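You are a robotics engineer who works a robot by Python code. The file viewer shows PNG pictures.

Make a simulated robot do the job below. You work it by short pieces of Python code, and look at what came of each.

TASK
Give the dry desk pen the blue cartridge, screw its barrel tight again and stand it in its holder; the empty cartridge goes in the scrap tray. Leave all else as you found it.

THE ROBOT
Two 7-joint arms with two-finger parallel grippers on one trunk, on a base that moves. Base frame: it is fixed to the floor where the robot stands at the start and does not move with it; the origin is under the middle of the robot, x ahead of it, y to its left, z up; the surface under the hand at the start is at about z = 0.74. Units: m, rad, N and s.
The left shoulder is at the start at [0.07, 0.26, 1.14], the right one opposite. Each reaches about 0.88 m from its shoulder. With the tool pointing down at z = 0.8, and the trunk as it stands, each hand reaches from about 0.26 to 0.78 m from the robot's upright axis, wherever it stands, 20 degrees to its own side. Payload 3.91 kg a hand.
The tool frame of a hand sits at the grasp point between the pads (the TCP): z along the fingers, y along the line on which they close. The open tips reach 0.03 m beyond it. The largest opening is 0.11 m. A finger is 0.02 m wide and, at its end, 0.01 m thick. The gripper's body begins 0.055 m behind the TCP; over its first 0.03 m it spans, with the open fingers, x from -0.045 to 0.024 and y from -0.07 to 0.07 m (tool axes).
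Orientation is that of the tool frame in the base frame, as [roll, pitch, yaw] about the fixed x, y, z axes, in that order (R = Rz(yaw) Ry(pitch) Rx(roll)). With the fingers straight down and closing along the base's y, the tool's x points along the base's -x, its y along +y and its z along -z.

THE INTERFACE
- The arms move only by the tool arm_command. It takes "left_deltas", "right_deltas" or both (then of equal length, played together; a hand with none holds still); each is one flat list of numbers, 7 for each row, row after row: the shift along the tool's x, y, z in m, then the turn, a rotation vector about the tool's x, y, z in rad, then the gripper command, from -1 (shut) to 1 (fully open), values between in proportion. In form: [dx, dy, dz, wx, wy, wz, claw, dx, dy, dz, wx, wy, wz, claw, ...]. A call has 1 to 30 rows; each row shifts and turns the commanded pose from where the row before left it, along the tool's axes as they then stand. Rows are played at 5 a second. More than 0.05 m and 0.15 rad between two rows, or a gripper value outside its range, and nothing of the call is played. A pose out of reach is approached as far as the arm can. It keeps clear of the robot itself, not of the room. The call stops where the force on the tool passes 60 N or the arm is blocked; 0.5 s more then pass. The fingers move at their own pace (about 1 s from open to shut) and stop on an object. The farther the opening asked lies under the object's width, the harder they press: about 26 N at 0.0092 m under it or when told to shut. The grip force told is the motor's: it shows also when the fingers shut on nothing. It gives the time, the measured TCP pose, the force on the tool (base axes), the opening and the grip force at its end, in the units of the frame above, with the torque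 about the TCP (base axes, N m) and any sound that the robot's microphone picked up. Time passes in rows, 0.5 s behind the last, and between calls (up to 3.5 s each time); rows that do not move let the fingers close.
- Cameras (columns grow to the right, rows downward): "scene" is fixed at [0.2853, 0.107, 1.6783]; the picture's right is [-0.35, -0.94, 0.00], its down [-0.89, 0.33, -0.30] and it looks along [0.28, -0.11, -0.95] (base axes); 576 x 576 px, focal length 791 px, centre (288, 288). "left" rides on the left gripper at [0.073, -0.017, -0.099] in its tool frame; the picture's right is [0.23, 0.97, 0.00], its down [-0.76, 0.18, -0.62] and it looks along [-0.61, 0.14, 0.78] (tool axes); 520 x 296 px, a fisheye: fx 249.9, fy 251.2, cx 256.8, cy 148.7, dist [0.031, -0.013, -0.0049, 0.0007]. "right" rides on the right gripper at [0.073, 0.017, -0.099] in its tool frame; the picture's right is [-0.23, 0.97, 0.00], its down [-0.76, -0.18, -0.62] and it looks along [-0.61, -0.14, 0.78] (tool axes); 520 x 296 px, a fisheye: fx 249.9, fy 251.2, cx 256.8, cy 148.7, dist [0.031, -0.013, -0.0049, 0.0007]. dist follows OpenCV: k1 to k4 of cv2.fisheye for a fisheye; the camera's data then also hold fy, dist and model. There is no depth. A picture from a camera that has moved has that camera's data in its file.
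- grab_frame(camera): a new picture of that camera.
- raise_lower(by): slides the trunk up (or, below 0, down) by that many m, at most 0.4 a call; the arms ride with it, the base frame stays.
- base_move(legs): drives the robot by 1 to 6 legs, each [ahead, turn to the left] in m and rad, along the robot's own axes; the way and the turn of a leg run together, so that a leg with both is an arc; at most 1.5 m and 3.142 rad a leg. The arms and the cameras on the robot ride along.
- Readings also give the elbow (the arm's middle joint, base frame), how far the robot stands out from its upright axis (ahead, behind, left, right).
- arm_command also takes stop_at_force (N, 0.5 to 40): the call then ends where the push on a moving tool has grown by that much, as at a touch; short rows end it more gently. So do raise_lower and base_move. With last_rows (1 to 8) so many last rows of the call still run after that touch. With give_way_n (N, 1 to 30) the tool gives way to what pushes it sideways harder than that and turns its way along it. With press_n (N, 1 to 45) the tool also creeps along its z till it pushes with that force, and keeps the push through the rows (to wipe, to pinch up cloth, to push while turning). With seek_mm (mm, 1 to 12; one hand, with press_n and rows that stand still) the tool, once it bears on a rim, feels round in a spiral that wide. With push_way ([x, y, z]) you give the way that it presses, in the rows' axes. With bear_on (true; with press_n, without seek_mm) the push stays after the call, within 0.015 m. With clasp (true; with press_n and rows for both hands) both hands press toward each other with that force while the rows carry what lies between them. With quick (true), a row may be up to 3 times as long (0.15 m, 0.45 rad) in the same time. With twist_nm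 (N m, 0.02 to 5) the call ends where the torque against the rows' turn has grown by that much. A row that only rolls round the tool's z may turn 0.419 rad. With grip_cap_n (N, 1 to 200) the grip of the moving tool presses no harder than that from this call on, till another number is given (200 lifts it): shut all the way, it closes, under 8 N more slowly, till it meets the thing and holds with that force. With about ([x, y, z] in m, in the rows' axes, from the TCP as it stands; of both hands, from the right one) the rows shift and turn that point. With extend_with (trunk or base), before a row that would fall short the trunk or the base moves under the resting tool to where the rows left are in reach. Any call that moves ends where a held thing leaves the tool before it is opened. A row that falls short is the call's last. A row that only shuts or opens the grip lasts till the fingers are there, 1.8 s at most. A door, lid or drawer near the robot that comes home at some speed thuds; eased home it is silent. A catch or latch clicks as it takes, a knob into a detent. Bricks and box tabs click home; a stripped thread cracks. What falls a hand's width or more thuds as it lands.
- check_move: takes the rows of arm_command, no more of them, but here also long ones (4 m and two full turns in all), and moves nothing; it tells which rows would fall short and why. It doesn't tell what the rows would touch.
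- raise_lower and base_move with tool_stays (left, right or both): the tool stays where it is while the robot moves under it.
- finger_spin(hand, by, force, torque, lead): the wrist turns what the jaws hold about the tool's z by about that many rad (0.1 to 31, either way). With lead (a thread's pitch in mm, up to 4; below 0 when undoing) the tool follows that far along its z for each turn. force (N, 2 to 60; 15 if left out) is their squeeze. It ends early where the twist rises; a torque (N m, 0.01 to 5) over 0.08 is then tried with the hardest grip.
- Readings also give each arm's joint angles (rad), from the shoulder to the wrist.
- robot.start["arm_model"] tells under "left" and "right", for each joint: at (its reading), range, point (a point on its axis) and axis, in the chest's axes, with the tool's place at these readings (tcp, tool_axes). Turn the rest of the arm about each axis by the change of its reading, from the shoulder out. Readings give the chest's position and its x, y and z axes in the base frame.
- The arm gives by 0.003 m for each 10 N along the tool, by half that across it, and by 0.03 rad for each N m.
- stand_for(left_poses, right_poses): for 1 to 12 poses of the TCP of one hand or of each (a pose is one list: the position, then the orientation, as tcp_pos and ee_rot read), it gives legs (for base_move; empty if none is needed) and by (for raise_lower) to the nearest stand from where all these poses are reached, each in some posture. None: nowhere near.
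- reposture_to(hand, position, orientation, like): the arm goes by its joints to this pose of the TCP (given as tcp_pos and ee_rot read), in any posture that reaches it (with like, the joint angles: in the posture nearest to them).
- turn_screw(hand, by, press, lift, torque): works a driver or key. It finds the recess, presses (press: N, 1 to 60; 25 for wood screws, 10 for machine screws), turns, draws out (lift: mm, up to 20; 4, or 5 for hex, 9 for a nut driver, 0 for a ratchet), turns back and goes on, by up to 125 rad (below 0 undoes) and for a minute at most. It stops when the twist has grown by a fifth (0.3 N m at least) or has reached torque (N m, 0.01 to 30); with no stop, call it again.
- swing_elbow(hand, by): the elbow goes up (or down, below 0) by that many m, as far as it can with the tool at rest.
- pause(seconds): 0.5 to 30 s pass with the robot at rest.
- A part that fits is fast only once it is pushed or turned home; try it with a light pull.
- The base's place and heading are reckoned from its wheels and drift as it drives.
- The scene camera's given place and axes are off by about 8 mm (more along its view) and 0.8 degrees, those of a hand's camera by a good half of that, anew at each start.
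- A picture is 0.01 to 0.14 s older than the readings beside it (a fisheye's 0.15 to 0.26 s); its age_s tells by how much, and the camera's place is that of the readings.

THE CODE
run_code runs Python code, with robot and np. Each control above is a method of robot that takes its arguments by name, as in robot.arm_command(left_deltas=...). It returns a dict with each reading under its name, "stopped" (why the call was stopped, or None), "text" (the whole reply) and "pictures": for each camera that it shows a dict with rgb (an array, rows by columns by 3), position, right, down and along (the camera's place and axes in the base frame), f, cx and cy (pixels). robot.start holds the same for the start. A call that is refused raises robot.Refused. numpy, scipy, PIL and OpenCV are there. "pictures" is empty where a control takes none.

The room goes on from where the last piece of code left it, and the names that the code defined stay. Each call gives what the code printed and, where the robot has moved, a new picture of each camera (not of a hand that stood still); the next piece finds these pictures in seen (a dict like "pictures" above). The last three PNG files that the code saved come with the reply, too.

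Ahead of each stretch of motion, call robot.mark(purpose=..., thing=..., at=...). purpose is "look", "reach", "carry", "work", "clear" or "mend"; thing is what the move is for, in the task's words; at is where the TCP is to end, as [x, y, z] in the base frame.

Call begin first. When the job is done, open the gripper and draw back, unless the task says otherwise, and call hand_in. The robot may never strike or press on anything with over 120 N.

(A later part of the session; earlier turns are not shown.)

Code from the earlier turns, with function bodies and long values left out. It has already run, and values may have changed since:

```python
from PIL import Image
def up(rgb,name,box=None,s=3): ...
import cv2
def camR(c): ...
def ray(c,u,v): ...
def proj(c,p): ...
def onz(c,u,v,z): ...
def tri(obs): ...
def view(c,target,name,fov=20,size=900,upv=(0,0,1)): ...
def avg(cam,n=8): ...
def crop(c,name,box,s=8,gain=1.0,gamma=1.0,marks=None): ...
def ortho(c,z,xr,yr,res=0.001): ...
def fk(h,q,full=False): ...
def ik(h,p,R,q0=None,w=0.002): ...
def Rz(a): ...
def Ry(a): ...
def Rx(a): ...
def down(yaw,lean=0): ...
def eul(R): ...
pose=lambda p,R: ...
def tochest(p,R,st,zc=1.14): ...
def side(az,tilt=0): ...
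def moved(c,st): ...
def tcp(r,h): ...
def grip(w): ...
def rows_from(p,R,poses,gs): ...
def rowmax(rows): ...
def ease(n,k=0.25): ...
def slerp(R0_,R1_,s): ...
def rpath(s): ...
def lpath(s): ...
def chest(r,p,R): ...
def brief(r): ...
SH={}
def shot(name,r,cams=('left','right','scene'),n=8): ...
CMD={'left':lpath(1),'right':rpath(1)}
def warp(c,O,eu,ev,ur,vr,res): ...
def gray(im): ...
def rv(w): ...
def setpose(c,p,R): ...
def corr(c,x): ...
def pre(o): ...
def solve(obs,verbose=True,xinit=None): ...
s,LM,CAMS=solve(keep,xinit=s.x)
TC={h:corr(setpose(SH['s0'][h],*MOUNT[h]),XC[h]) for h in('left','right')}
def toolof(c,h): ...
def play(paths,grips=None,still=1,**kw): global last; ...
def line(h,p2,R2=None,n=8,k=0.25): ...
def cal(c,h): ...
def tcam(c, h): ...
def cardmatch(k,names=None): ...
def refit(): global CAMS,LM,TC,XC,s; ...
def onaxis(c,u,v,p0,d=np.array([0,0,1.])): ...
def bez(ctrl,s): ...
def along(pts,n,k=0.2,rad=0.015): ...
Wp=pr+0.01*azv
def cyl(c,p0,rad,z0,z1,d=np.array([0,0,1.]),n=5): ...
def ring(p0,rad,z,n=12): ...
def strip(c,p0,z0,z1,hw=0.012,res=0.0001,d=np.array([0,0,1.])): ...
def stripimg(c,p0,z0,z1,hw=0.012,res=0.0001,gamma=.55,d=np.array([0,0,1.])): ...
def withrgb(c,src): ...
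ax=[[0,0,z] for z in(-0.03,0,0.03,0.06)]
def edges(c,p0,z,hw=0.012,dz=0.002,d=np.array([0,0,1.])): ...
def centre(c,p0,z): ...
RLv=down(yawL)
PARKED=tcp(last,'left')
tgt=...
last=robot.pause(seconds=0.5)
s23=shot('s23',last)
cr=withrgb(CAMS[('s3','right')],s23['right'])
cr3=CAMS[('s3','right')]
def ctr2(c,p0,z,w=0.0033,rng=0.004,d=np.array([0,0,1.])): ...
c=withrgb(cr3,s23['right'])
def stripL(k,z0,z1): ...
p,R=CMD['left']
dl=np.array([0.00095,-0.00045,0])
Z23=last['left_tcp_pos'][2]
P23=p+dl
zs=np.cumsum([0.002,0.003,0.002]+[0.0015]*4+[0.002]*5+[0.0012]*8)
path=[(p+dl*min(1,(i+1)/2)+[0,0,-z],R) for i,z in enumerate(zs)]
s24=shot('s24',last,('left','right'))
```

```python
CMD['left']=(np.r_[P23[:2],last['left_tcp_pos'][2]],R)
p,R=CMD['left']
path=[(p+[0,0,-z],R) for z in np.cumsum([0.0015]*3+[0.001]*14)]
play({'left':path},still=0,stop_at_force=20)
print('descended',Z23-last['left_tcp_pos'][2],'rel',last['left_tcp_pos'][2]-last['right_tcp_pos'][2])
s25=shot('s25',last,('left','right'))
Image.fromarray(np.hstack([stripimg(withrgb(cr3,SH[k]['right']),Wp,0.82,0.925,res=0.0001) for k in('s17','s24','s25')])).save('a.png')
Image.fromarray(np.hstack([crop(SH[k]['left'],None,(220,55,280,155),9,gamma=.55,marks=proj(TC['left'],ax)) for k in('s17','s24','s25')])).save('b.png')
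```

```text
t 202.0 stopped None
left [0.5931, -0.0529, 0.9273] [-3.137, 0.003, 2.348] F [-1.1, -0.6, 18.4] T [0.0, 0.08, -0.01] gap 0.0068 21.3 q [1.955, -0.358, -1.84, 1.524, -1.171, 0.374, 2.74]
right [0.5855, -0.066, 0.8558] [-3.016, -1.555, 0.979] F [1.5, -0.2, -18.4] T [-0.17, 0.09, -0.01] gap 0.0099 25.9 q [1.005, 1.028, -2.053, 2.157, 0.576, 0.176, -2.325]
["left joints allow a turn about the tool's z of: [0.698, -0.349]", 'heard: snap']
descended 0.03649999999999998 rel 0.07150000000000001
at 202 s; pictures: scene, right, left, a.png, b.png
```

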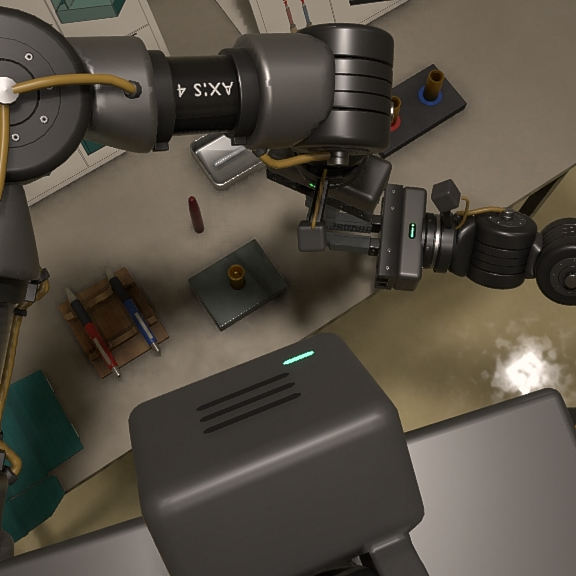

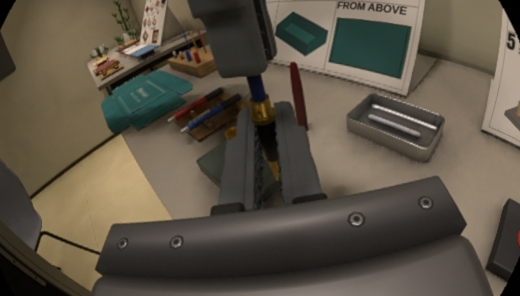

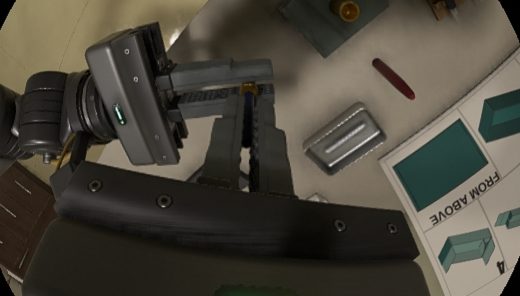

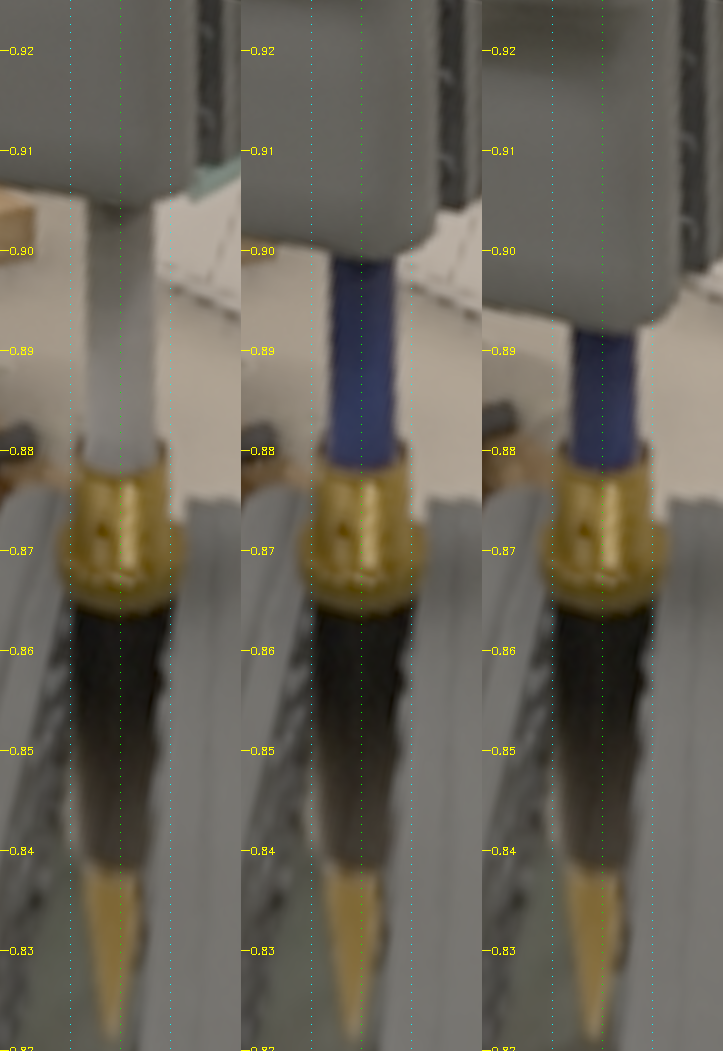

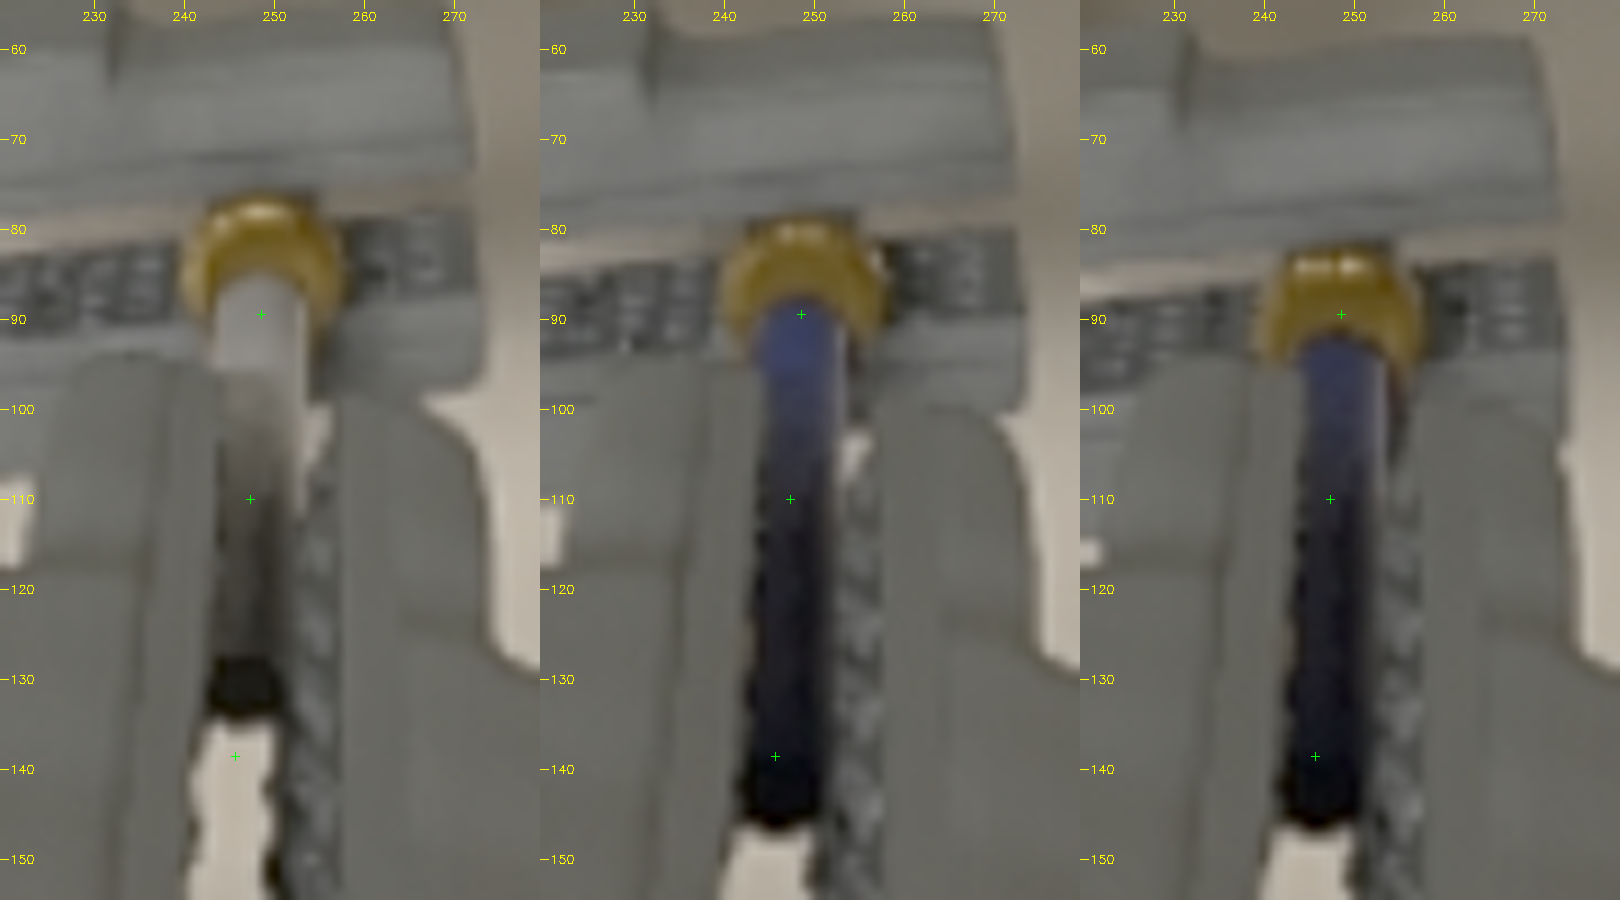

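```python
p,R=CMD['left']; p1=np.r_[p[:2],0.9295]
robot.mark(purpose='clear',thing='blue cartridge',at=list(p1))
play({'left':line('left',p1,n=3)+[(p1,R)]},{'left':[-1,-1,-1,grip(0.022)]},still=0)
s26=shot('s26',last,('left',))
tgt=PARKED[0]+RLv@np.array([-0.0006,0,0]); tgt[2]=0.8005
pts=along([p1,np.r_[p1[:2],0.995],np.r_[tgt[:2],0.975],tgt],22,rad=[0.025,0.085])
print(np.array(pts)[::2])
robot.mark(purpose='reach',thing='desk pen barrel',at=list(tgt))
play({'left':[(q,R) for q in pts]},{'left':[grip(0.022)]*6+[grip(0.03)]*16},still=2)
s27=shot('s27',last)
Image.fromarray(np.hstack([crop(SH[k]['left'],None,(205,60,295,205),7,gamma=.55,marks=proj(TC['left'],ax)) for k in('s14','s27')])).save('a.png')
Image.fromarray(np.hstack([crop(SH[k]['scene'],None,(300,185,345,245),14,gamma=.6) for k in('s13','s27')])).save('b.png')
print('top old/new')
```

```text
t 203.2 stopped None
left [0.592, -0.0548, 0.9298] [-3.137, 0.002, 2.348] F [0.0, 0.6, -0.3] T [0.0, 0.01, 0.01] gap 0.0223 0.0 q [1.962, -0.356, -1.833, 1.52, -1.178, 0.382, 2.737]
right [0.5869, -0.0661, 0.8594] [-3.118, -1.566, 1.079] F [0.6, -0.6, 0.2] T [-0.03, -0.01, -0.02] gap 0.0099 26.2 q [1.007, 1.03, -2.049, 2.164, 0.579, 0.18, -2.325]
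["left joints allow a turn about the tool's z of: [0.698, -0.349]"]
[[ 0.5925 -0.0549  0.9346]
 [ 0.5925 -0.0549  0.9578]
 [ 0.5992 -0.0463  0.9908]
 [ 0.6227 -0.0163  0.9888]
 [ 0.6462  0.0137  0.9837]
 [ 0.6681  0.0418  0.9701]
 [ 0.6836  0.0616  0.9416]
 [ 0.6896  0.0692  0.9046]
 [ 0.69    0.0698  0.8662]
 [ 0.69    0.0698  0.8288]
 [ 0.69    0.0698  0.8056]]
t 208.0 stopped None
left [0.6904, 0.0692, 0.8009] [3.141, 0.004, 2.347] F [0.0, 0.0, 0.5] T [0.03, -0.02, 0.0] gap 0.0305 0.1 q [1.707, -0.087, -2.08, 1.518, -1.052, 0.159, 2.443]
right [0.5873, -0.0658, 0.8588] [-3.055, -1.563, 1.018] F [-0.8, 0.0, -0.2] T [0.0, 0.04, -0.01] gap 0.0099 25.8 q [1.005, 1.03, -2.049, 2.161, 0.579, 0.18, -2.327]
["left joints allow a turn about the tool's z of: [5.585, -0.698]"]
top old/new
at 208 s; pictures: scene, right, left, a.png, b.png
```

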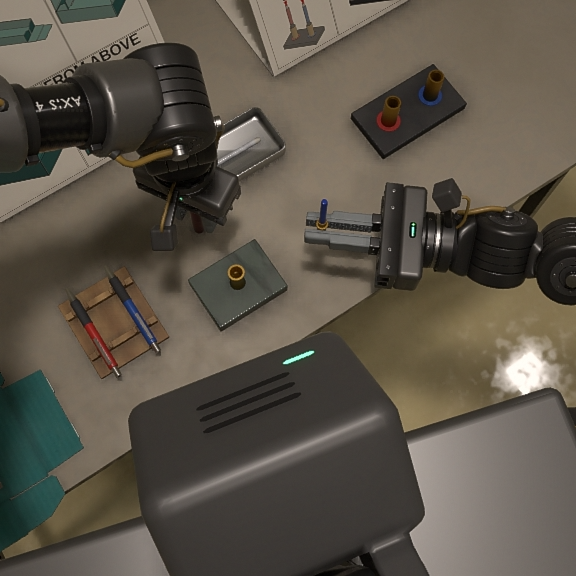

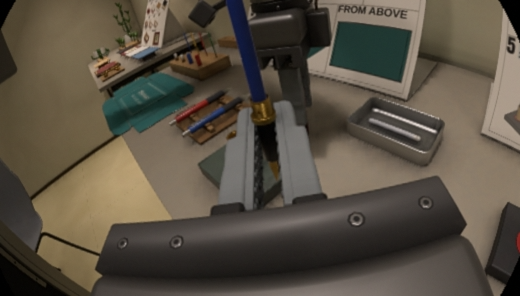

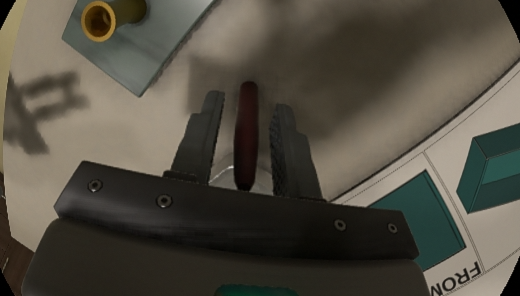

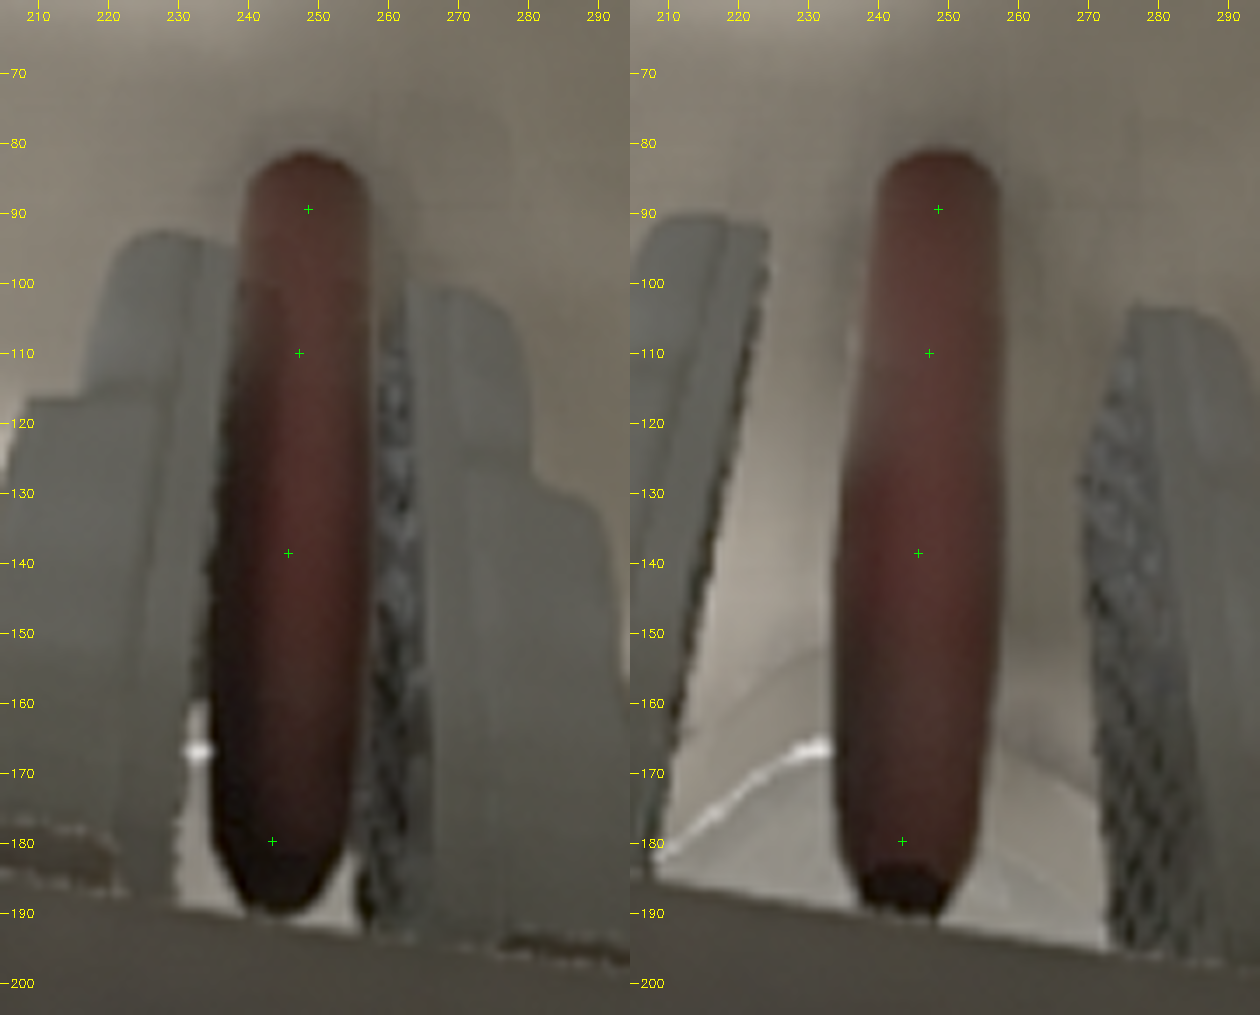

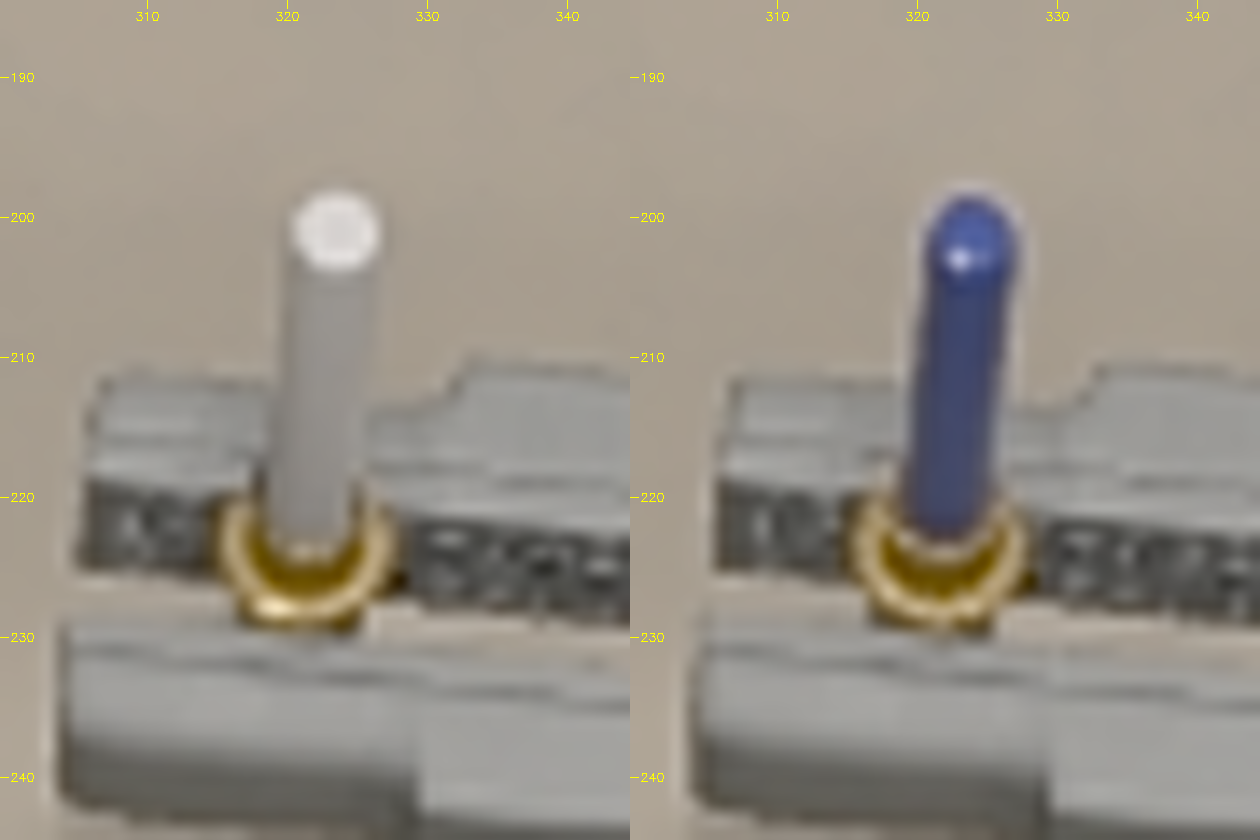

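```python
p,R=CMD['left']
play({'left':[(p,R)]},{'left':-1},still=1,grip_cap_n=15)
if 0.011<last['left_finger_gap']<0.014:
    tgt=np.array([0.5917,-0.0543,1.004])
    pts=along([p,np.r_[p[:2],1.018],np.r_[tgt[:2],1.018],tgt],20,rad=[0.11,0.014])
    print(np.array(pts)[::2])
    robot.mark(purpose='carry',thing='desk pen barrel',at=list(tgt))
    play({'left':[(q,R) for q in pts]},still=2)
    s28=shot('s28',last)
    Image.fromarray(np.hstack([crop(SH[k]['left'],None,(220,35,280,125),9,gamma=.55,marks=proj(TC['left'],ax)) for k in('s12','s28')])).save('a.png')
    crop(s28['left'],'b.png',(205,60,295,205),7,gamma=.55,marks=proj(TC['left'],ax))
```

```text
t 209.6 stopped None
left [0.6906, 0.0694, 0.8013] [-3.142, 0.004, 2.346] F [-0.2, -0.8, 1.2] T [-0.02, 0.01, -0.01] gap 0.0131 15.4 q [1.707, -0.087, -2.08, 1.517, -1.054, 0.161, 2.442]
right [0.5872, -0.0658, 0.8588] [-3.055, -1.563, 1.02] F [0.6, -0.1, -0.2] T [-0.01, -0.01, -0.02] gap 0.0099 25.7 q [1.005, 1.03, -2.049, 2.161, 0.579, 0.18, -2.327]
["left joints allow a turn about the tool's z of: [5.585, -0.698]"]
[[ 0.69    0.0698  0.8061]
 [ 0.69    0.0698  0.8326]
 [ 0.69    0.0698  0.8734]
 [ 0.6899  0.0696  0.9141]
 [ 0.6871  0.0661  0.9546]
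 [ 0.6771  0.0535  0.9917]
 [ 0.6567  0.0277  1.0144]
 [ 0.6316 -0.004   1.018 ]
 [ 0.6062 -0.036   1.018 ]
 [ 0.5921 -0.0537  1.0095]]
t 214.1 stopped None
left [0.5907, -0.053, 1.0048] [-3.142, 0.004, 2.346] F [0.7, -0.5, -0.7] T [-0.03, -0.03, 0.02] gap 0.013 15.4 q [2.105, -0.332, -1.745, 1.501, -1.243, 0.522, 2.707]
right [0.5872, -0.0658, 0.8588] [-3.064, -1.563, 1.024] F [0.6, 0.1, -0.2] T [0.0, -0.01, 0.03] gap 0.0099 26.2 q [1.005, 1.03, -2.049, 2.161, 0.579, 0.18, -2.327]
["left joints allow a turn about the tool's z of: [0.698, -0.349]"]
at 214 s; pictures: scene, left, a.png, b.png
```

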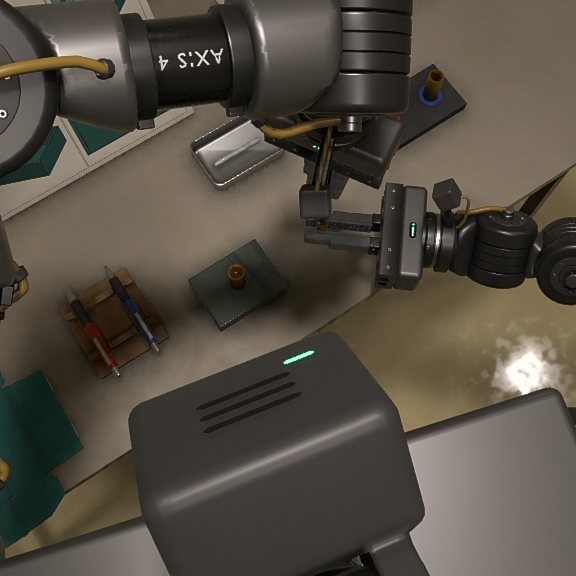

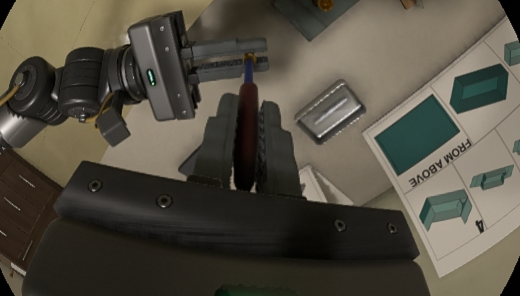

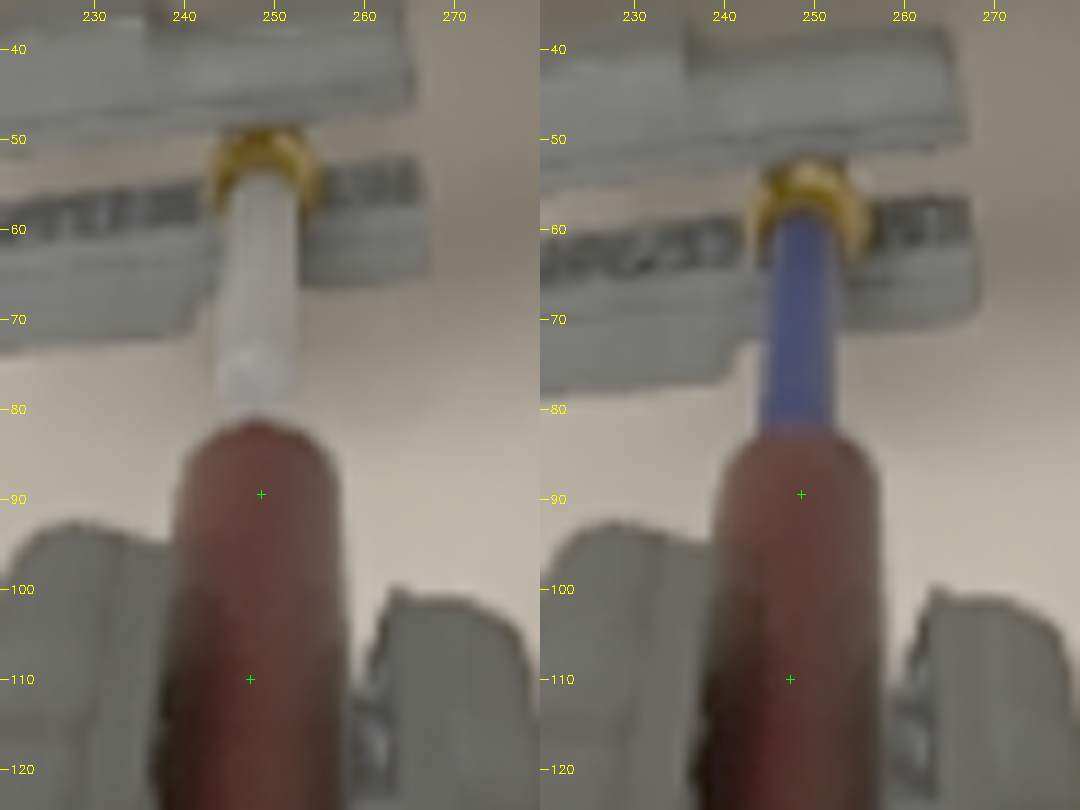

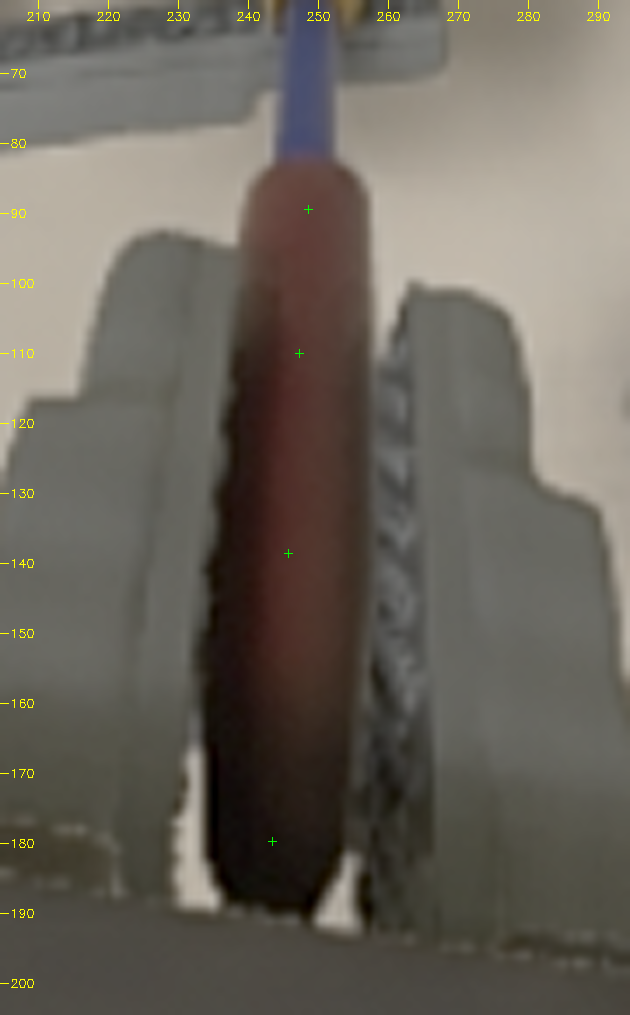

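```python
def bandpos(k,guess):
    c=tcam(SH[k]['left'],'left'); r=SH[k]['r']; z=r['left_tcp_pos'][2]-r['right_tcp_pos'][2]-0.0145
    im,pts=warp(c,np.array([0,0,z]),np.array([0,1.,0]),np.array([1.,0,0]),(-0.012,0.012),(-0.012,0.012),0.00008)
    im=np.ascontiguousarray((255*(np.clip(im,0,255)/255)**.55).astype(np.uint8))
    for t in np.arange(0,6.28,0.2): cv2.circle(im,(int(150+0.0064/0.00008*np.cos(t)),int(150+0.0064/0.00008*np.sin(t))),1,(0,255,0),-1)
    cv2.putText(im,k,(5,15),0,.5,(255,255,0),1); return im[:300,:300]
ims=[bandpos(k,0) for k in('s16','s17','s18','s23','s24','s26','s12','s28')]
Image.fromarray(np.vstack([np.hstack(ims[:4]),np.hstack(ims[4:])])).save('a.png')
for k in('s16','s17','s18','s23','s24','s26','s12','s28'): r=SH[k]['r']; print(k,RLv.T@(np.array(r['left_tcp_pos'])-np.array(r['right_tcp_pos'])),RLv.T@tcp(r,'left')[1][:,2])
```

```text
s16 [ 0.0068  0.0118 -0.0827] [-0.003   0.0016  1.    ]
s17 [ 0.0042  0.0124 -0.0823] [-0.001  -0.0016  1.    ]
s18 [ 0.0048  0.0104 -0.1139] [-0.003  -0.0004  1.    ]
s23 [ 0.0049  0.0121 -0.104 ] [-0.003  -0.0026  1.    ]
s24 [ 0.0037  0.0098 -0.0778] [-0.003  -0.0026  1.    ]
s26 [ 0.0045  0.0116 -0.0704] [-0.002  -0.0046  1.    ]
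s12 [ 0.0057  0.0125 -0.161 ] [0.007  0.0036 1.    ]
s28 [ 0.0067  0.0115 -0.146 ] [-0.004   0.0004  1.    ]
at 214 s; pictures: a.png
```

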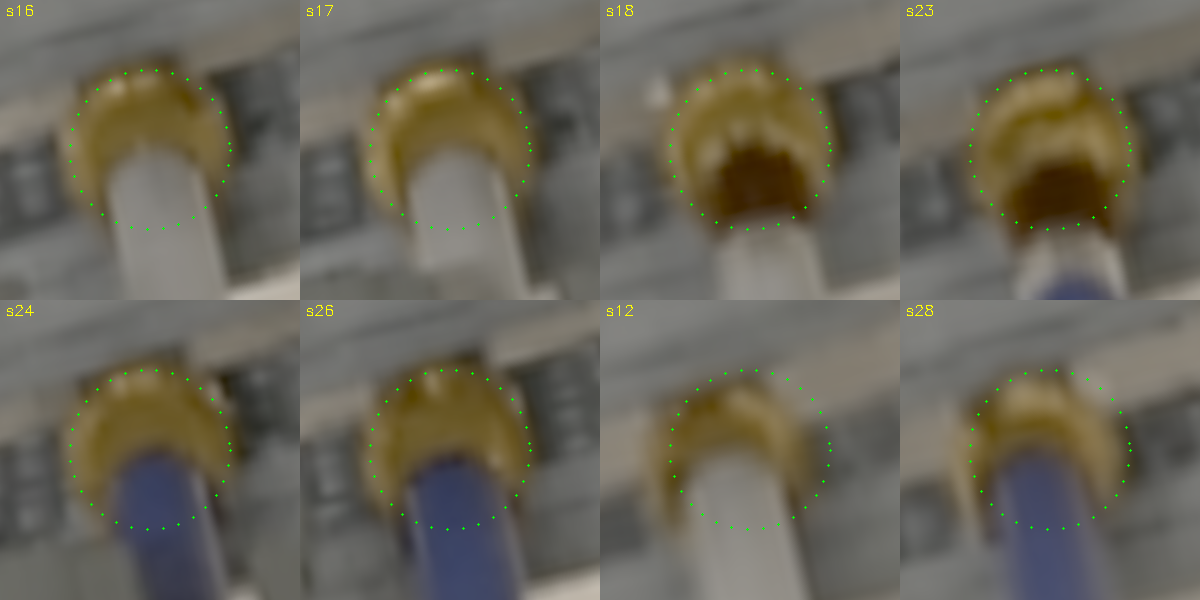

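```python
p,R=CMD['left']; dl=R@np.array([-0.0010,-0.0005,0])
zs=np.cumsum([0.002,0.002,0.002,0.002,0.003]+[0.005]*8+[0.003,0.0015]); print(zs[-1])
path=[(p+dl*min(1,(i+1)/2)+[0,0,-z],R) for i,z in enumerate(zs)]
robot.mark(purpose='carry',thing='desk pen barrel',at=list(path[-1][0]))
play({'left':path},still=2,stop_at_force=3)
s29=shot('s29',last,('left','right'))
Image.fromarray(np.hstack([stripimg(withrgb(cr3,SH[k]['right']),Wp,0.86,0.925,res=0.00006) for k in('s11','s29')])).save('a.png')
Image.fromarray(np.hstack([stripL(k,0.035,0.1) for k in('s11','s29')])).save('b.png')
for k in('s11','s29'):
    c=withrgb(cr3,SH[k]['right']); print(k,[(z,)+tuple(map(float,ctr2(c,Wp,z,0.0062))) for z in(0.886,0.89,0.895,0.9)])
Image.fromarray(np.hstack([bandpos(k,0) for k in('s11','s29')])).resize((1200,600)).save('c.png')
```

```text
0.0555
t 217.7 stopped None
left [0.5906, -0.0545, 0.9488] [-3.142, 0.004, 2.346] F [0.9, 0.7, -0.4] T [-0.02, 0.01, -0.02] gap 0.013 15.1 q [2.004, -0.354, -1.813, 1.525, -1.187, 0.419, 2.74]
right [0.5873, -0.0659, 0.8588] [-3.05, -1.563, 1.009] F [0.4, -0.1, 0.0] T [0.0, -0.02, 0.0] gap 0.0099 25.9 q [1.007, 1.03, -2.049, 2.162, 0.579, 0.18, -2.325]
["left joints allow a turn about the tool's z of: [0.698, -0.349]"]
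[ 0.1607  0.987  -0.    ]
[ 0.1607  0.987  -0.    ]
s11 [(0.886, -0.4, 13.0), (0.89, -0.45, 13.3), (0.895, -0.5, 13.2), (0.9, -0.55, 13.3)]
s29 [(0.886, -0.55, 12.8), (0.89, -0.6, 13.2), (0.895, -0.7, 13.0), (0.9, -0.6, 13.3)]
at 218 s; pictures: scene, left, a.png, b.png, c.png
```

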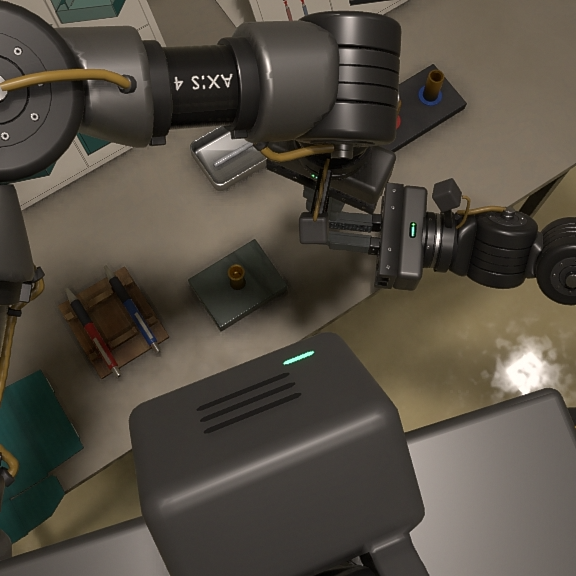

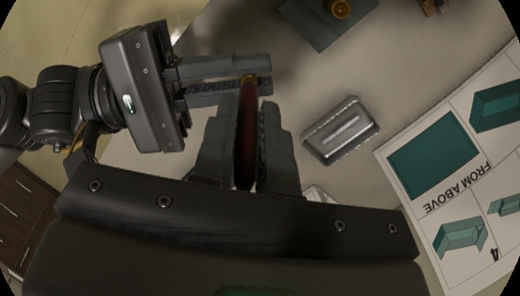

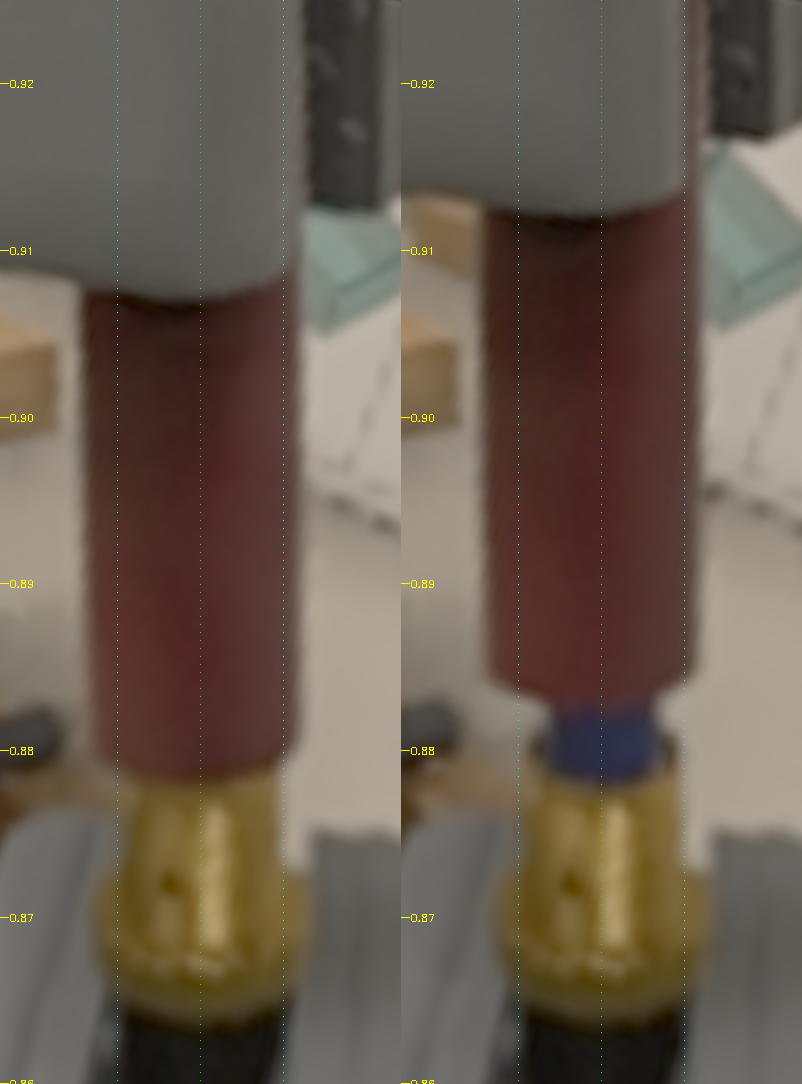

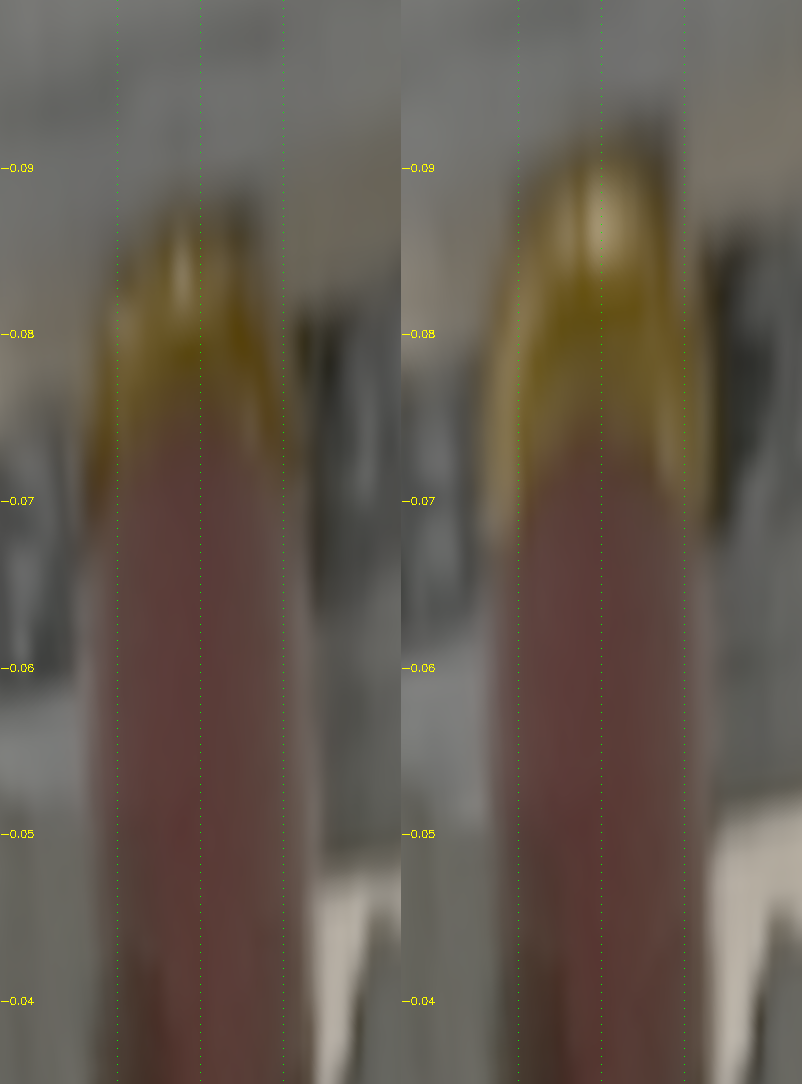

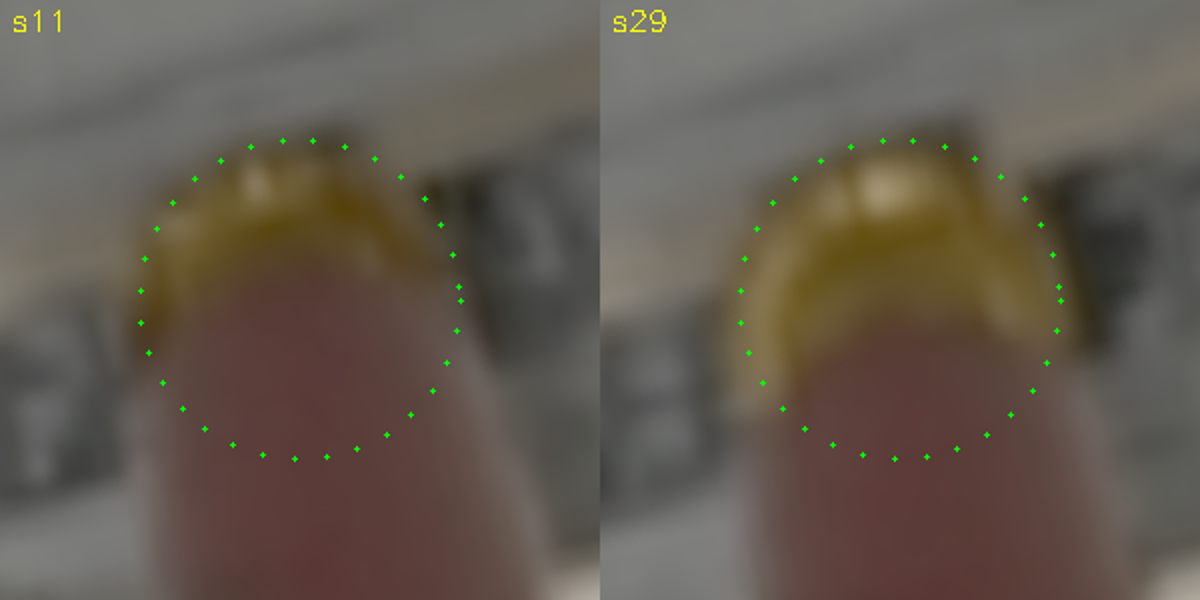

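```python
p,R=CMD['left']; dl=np.array([0.0005,-0.00035,0]); Z29=last['left_tcp_pos'][2]
zs=np.cumsum([0.0015,0.0015]+[0.001]*11)
path=[(p+dl*min(1,(i+1)/2)+[0,0,-z],R) for i,z in enumerate(zs)]; P29=p+dl
robot.mark(purpose='work',thing='desk pen barrel',at=list(p+dl+[0,0,-0.01]))
play({'left':path},still=0,stop_at_force=2.5)
print('descended',Z29-last['left_tcp_pos'][2])
s30=shot('s30',last,('left','right'))
Image.fromarray(np.hstack([stripimg(withrgb(cr3,SH[k]['right']),Wp,0.86,0.915,res=0.00006) for k in('s8','s10','s30')])).save('a.png')
c=withrgb(cr3,s30['right']); print([(z,)+tuple(map(float,ctr2(c,Wp,z,0.0062))) for z in(0.882,0.886,0.89,0.895)])
```

```text
t 220.7 stopped stopped in row 12 (left hand): the force on the tool changed by as much as was asked; the commanded pose now lies on the row's line, as far along as the tool got
left [0.5919, -0.0553, 0.9388] [-3.142, 0.004, 2.346] F [-0.4, 0.0, 0.4] T [0.0, 0.03, 0.01] gap 0.013 15.4 q [1.983, -0.358, -1.827, 1.52, -1.18, 0.4, 2.738]
right [0.5872, -0.0663, 0.8573] [-3.029, -1.567, 0.992] F [0.3, -1.0, -0.3] T [0.02, -0.05, -0.02] gap 0.0099 26.1 q [1.004, 1.03, -2.049, 2.159, 0.581, 0.183, -2.325]
["left joints allow a turn about the tool's z of: [0.873, -0.349]", "stopped in row 12 (left hand): the force on the tool changed by as much as was asked; the commanded pose now lies on the row's line, as far along as the tool got"]
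descended 0.010000000000000009
[(0.882, 0.15, 13.2), (0.886, 0.1, 13.2), (0.89, 0.05, 13.3), (0.895, -0.0, 13.3)]
at 221 s; pictures: scene, left, a.png
```

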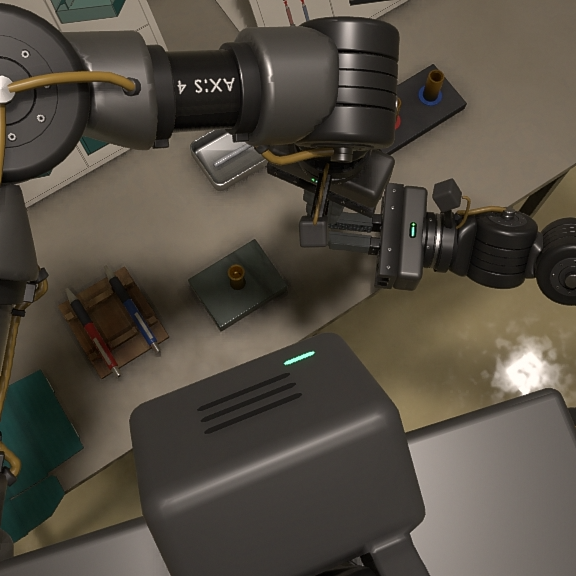

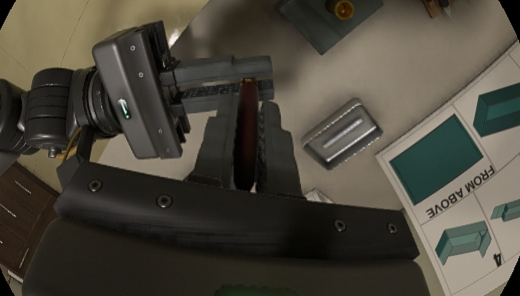

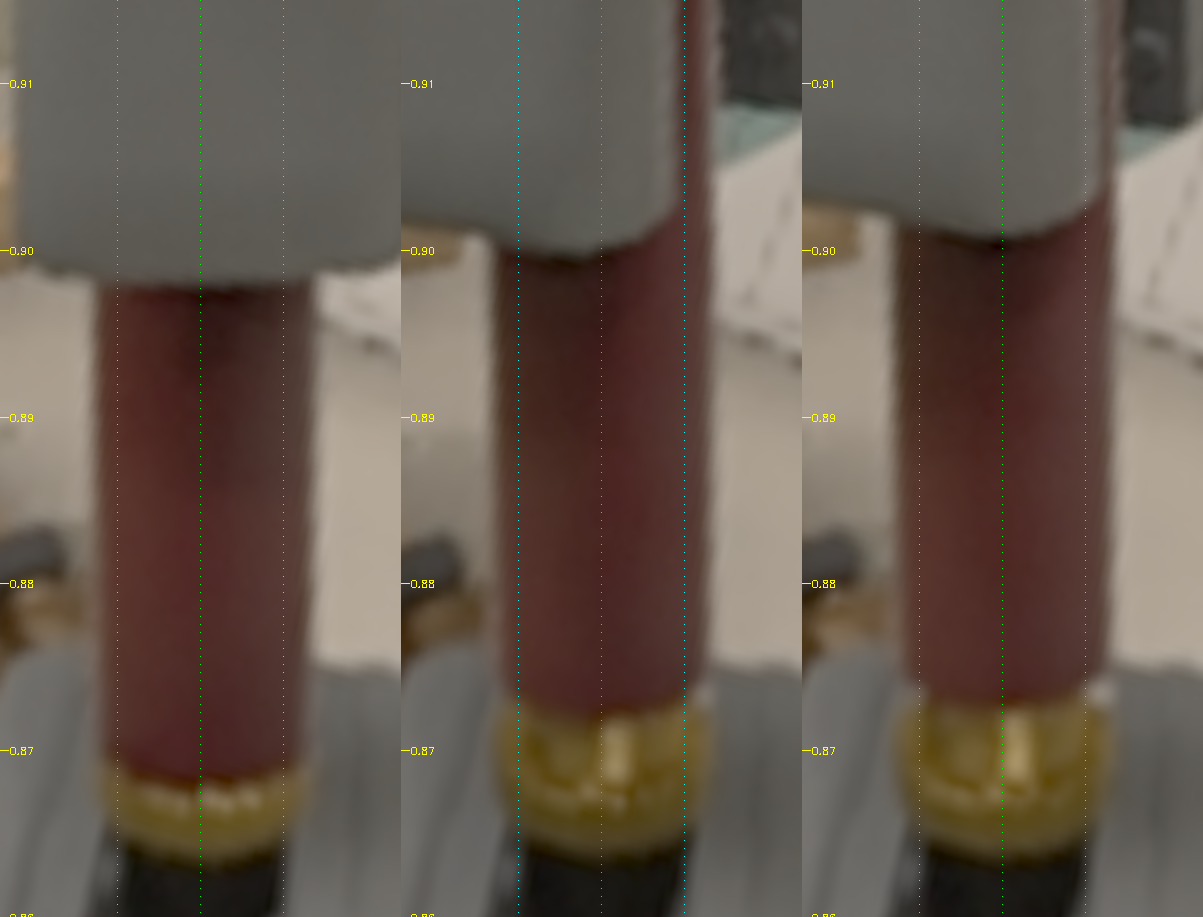

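```python
def stroke(total,pre=0.0,g=-1,step=0.35,lead=0.0015,interleave=False):
    n=int(np.ceil(abs(total)/step/0.87)); ss=np.diff(np.r_[0,ease(n,0.15)])*total; rows=[]
    for i,w in enumerate(ss): rows+=[0,0,float(lead*w/(2*np.pi)+(pre/2 if i<2 else 0)),0,0,float(w),g]
    return rows
rows=stroke(5.0,pre=0.0009); print(rowmax(rows)); print(robot.check_move(left_deltas=rows)['text'])
try:
    last=robot.arm_command(left_deltas=rows+[0,0,0,0,0,0,-1]*2,twist_nm=0.1)
except robot.Refused as e:
    print('refused',e); last=None
if last:
    brief(last); print(last.get('left_mean force'))
    s31=shot('s31',last,('left','right'))
    Image.fromarray(np.hstack([stripimg(withrgb(cr3,SH[k]['right']),Wp,0.86,0.915,res=0.00006) for k in('s8','s30','s31')])).save('a.png')
```

```text
(np.float64(0.0005), np.float64(0.3296), 17)
every row is in reach
t 224.7 stopped None
left [0.592, -0.0547, 0.9365] [-3.136, 0.0, -2.66] F [-1.5, -2.1, 4.1] T [-0.1, 0.08, 0.02] gap 0.013 15.3 q [2.059, -0.375, -1.927, 1.55, -1.026, 0.461, -2.204]
right [0.5864, -0.0653, 0.8581] [-3.021, -1.56, 0.983] F [2.2, 2.9, -3.1] T [-0.07, 0.07, -0.06] gap 0.0099 26.0 q [1.007, 1.028, -2.049, 2.161, 0.576, 0.176, -2.323]
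["left joints allow a turn about the tool's z of: [0.0, -5.236]"]
[-1.54, -2.17, 3.29]
at 225 s; pictures: scene, left, a.png
```

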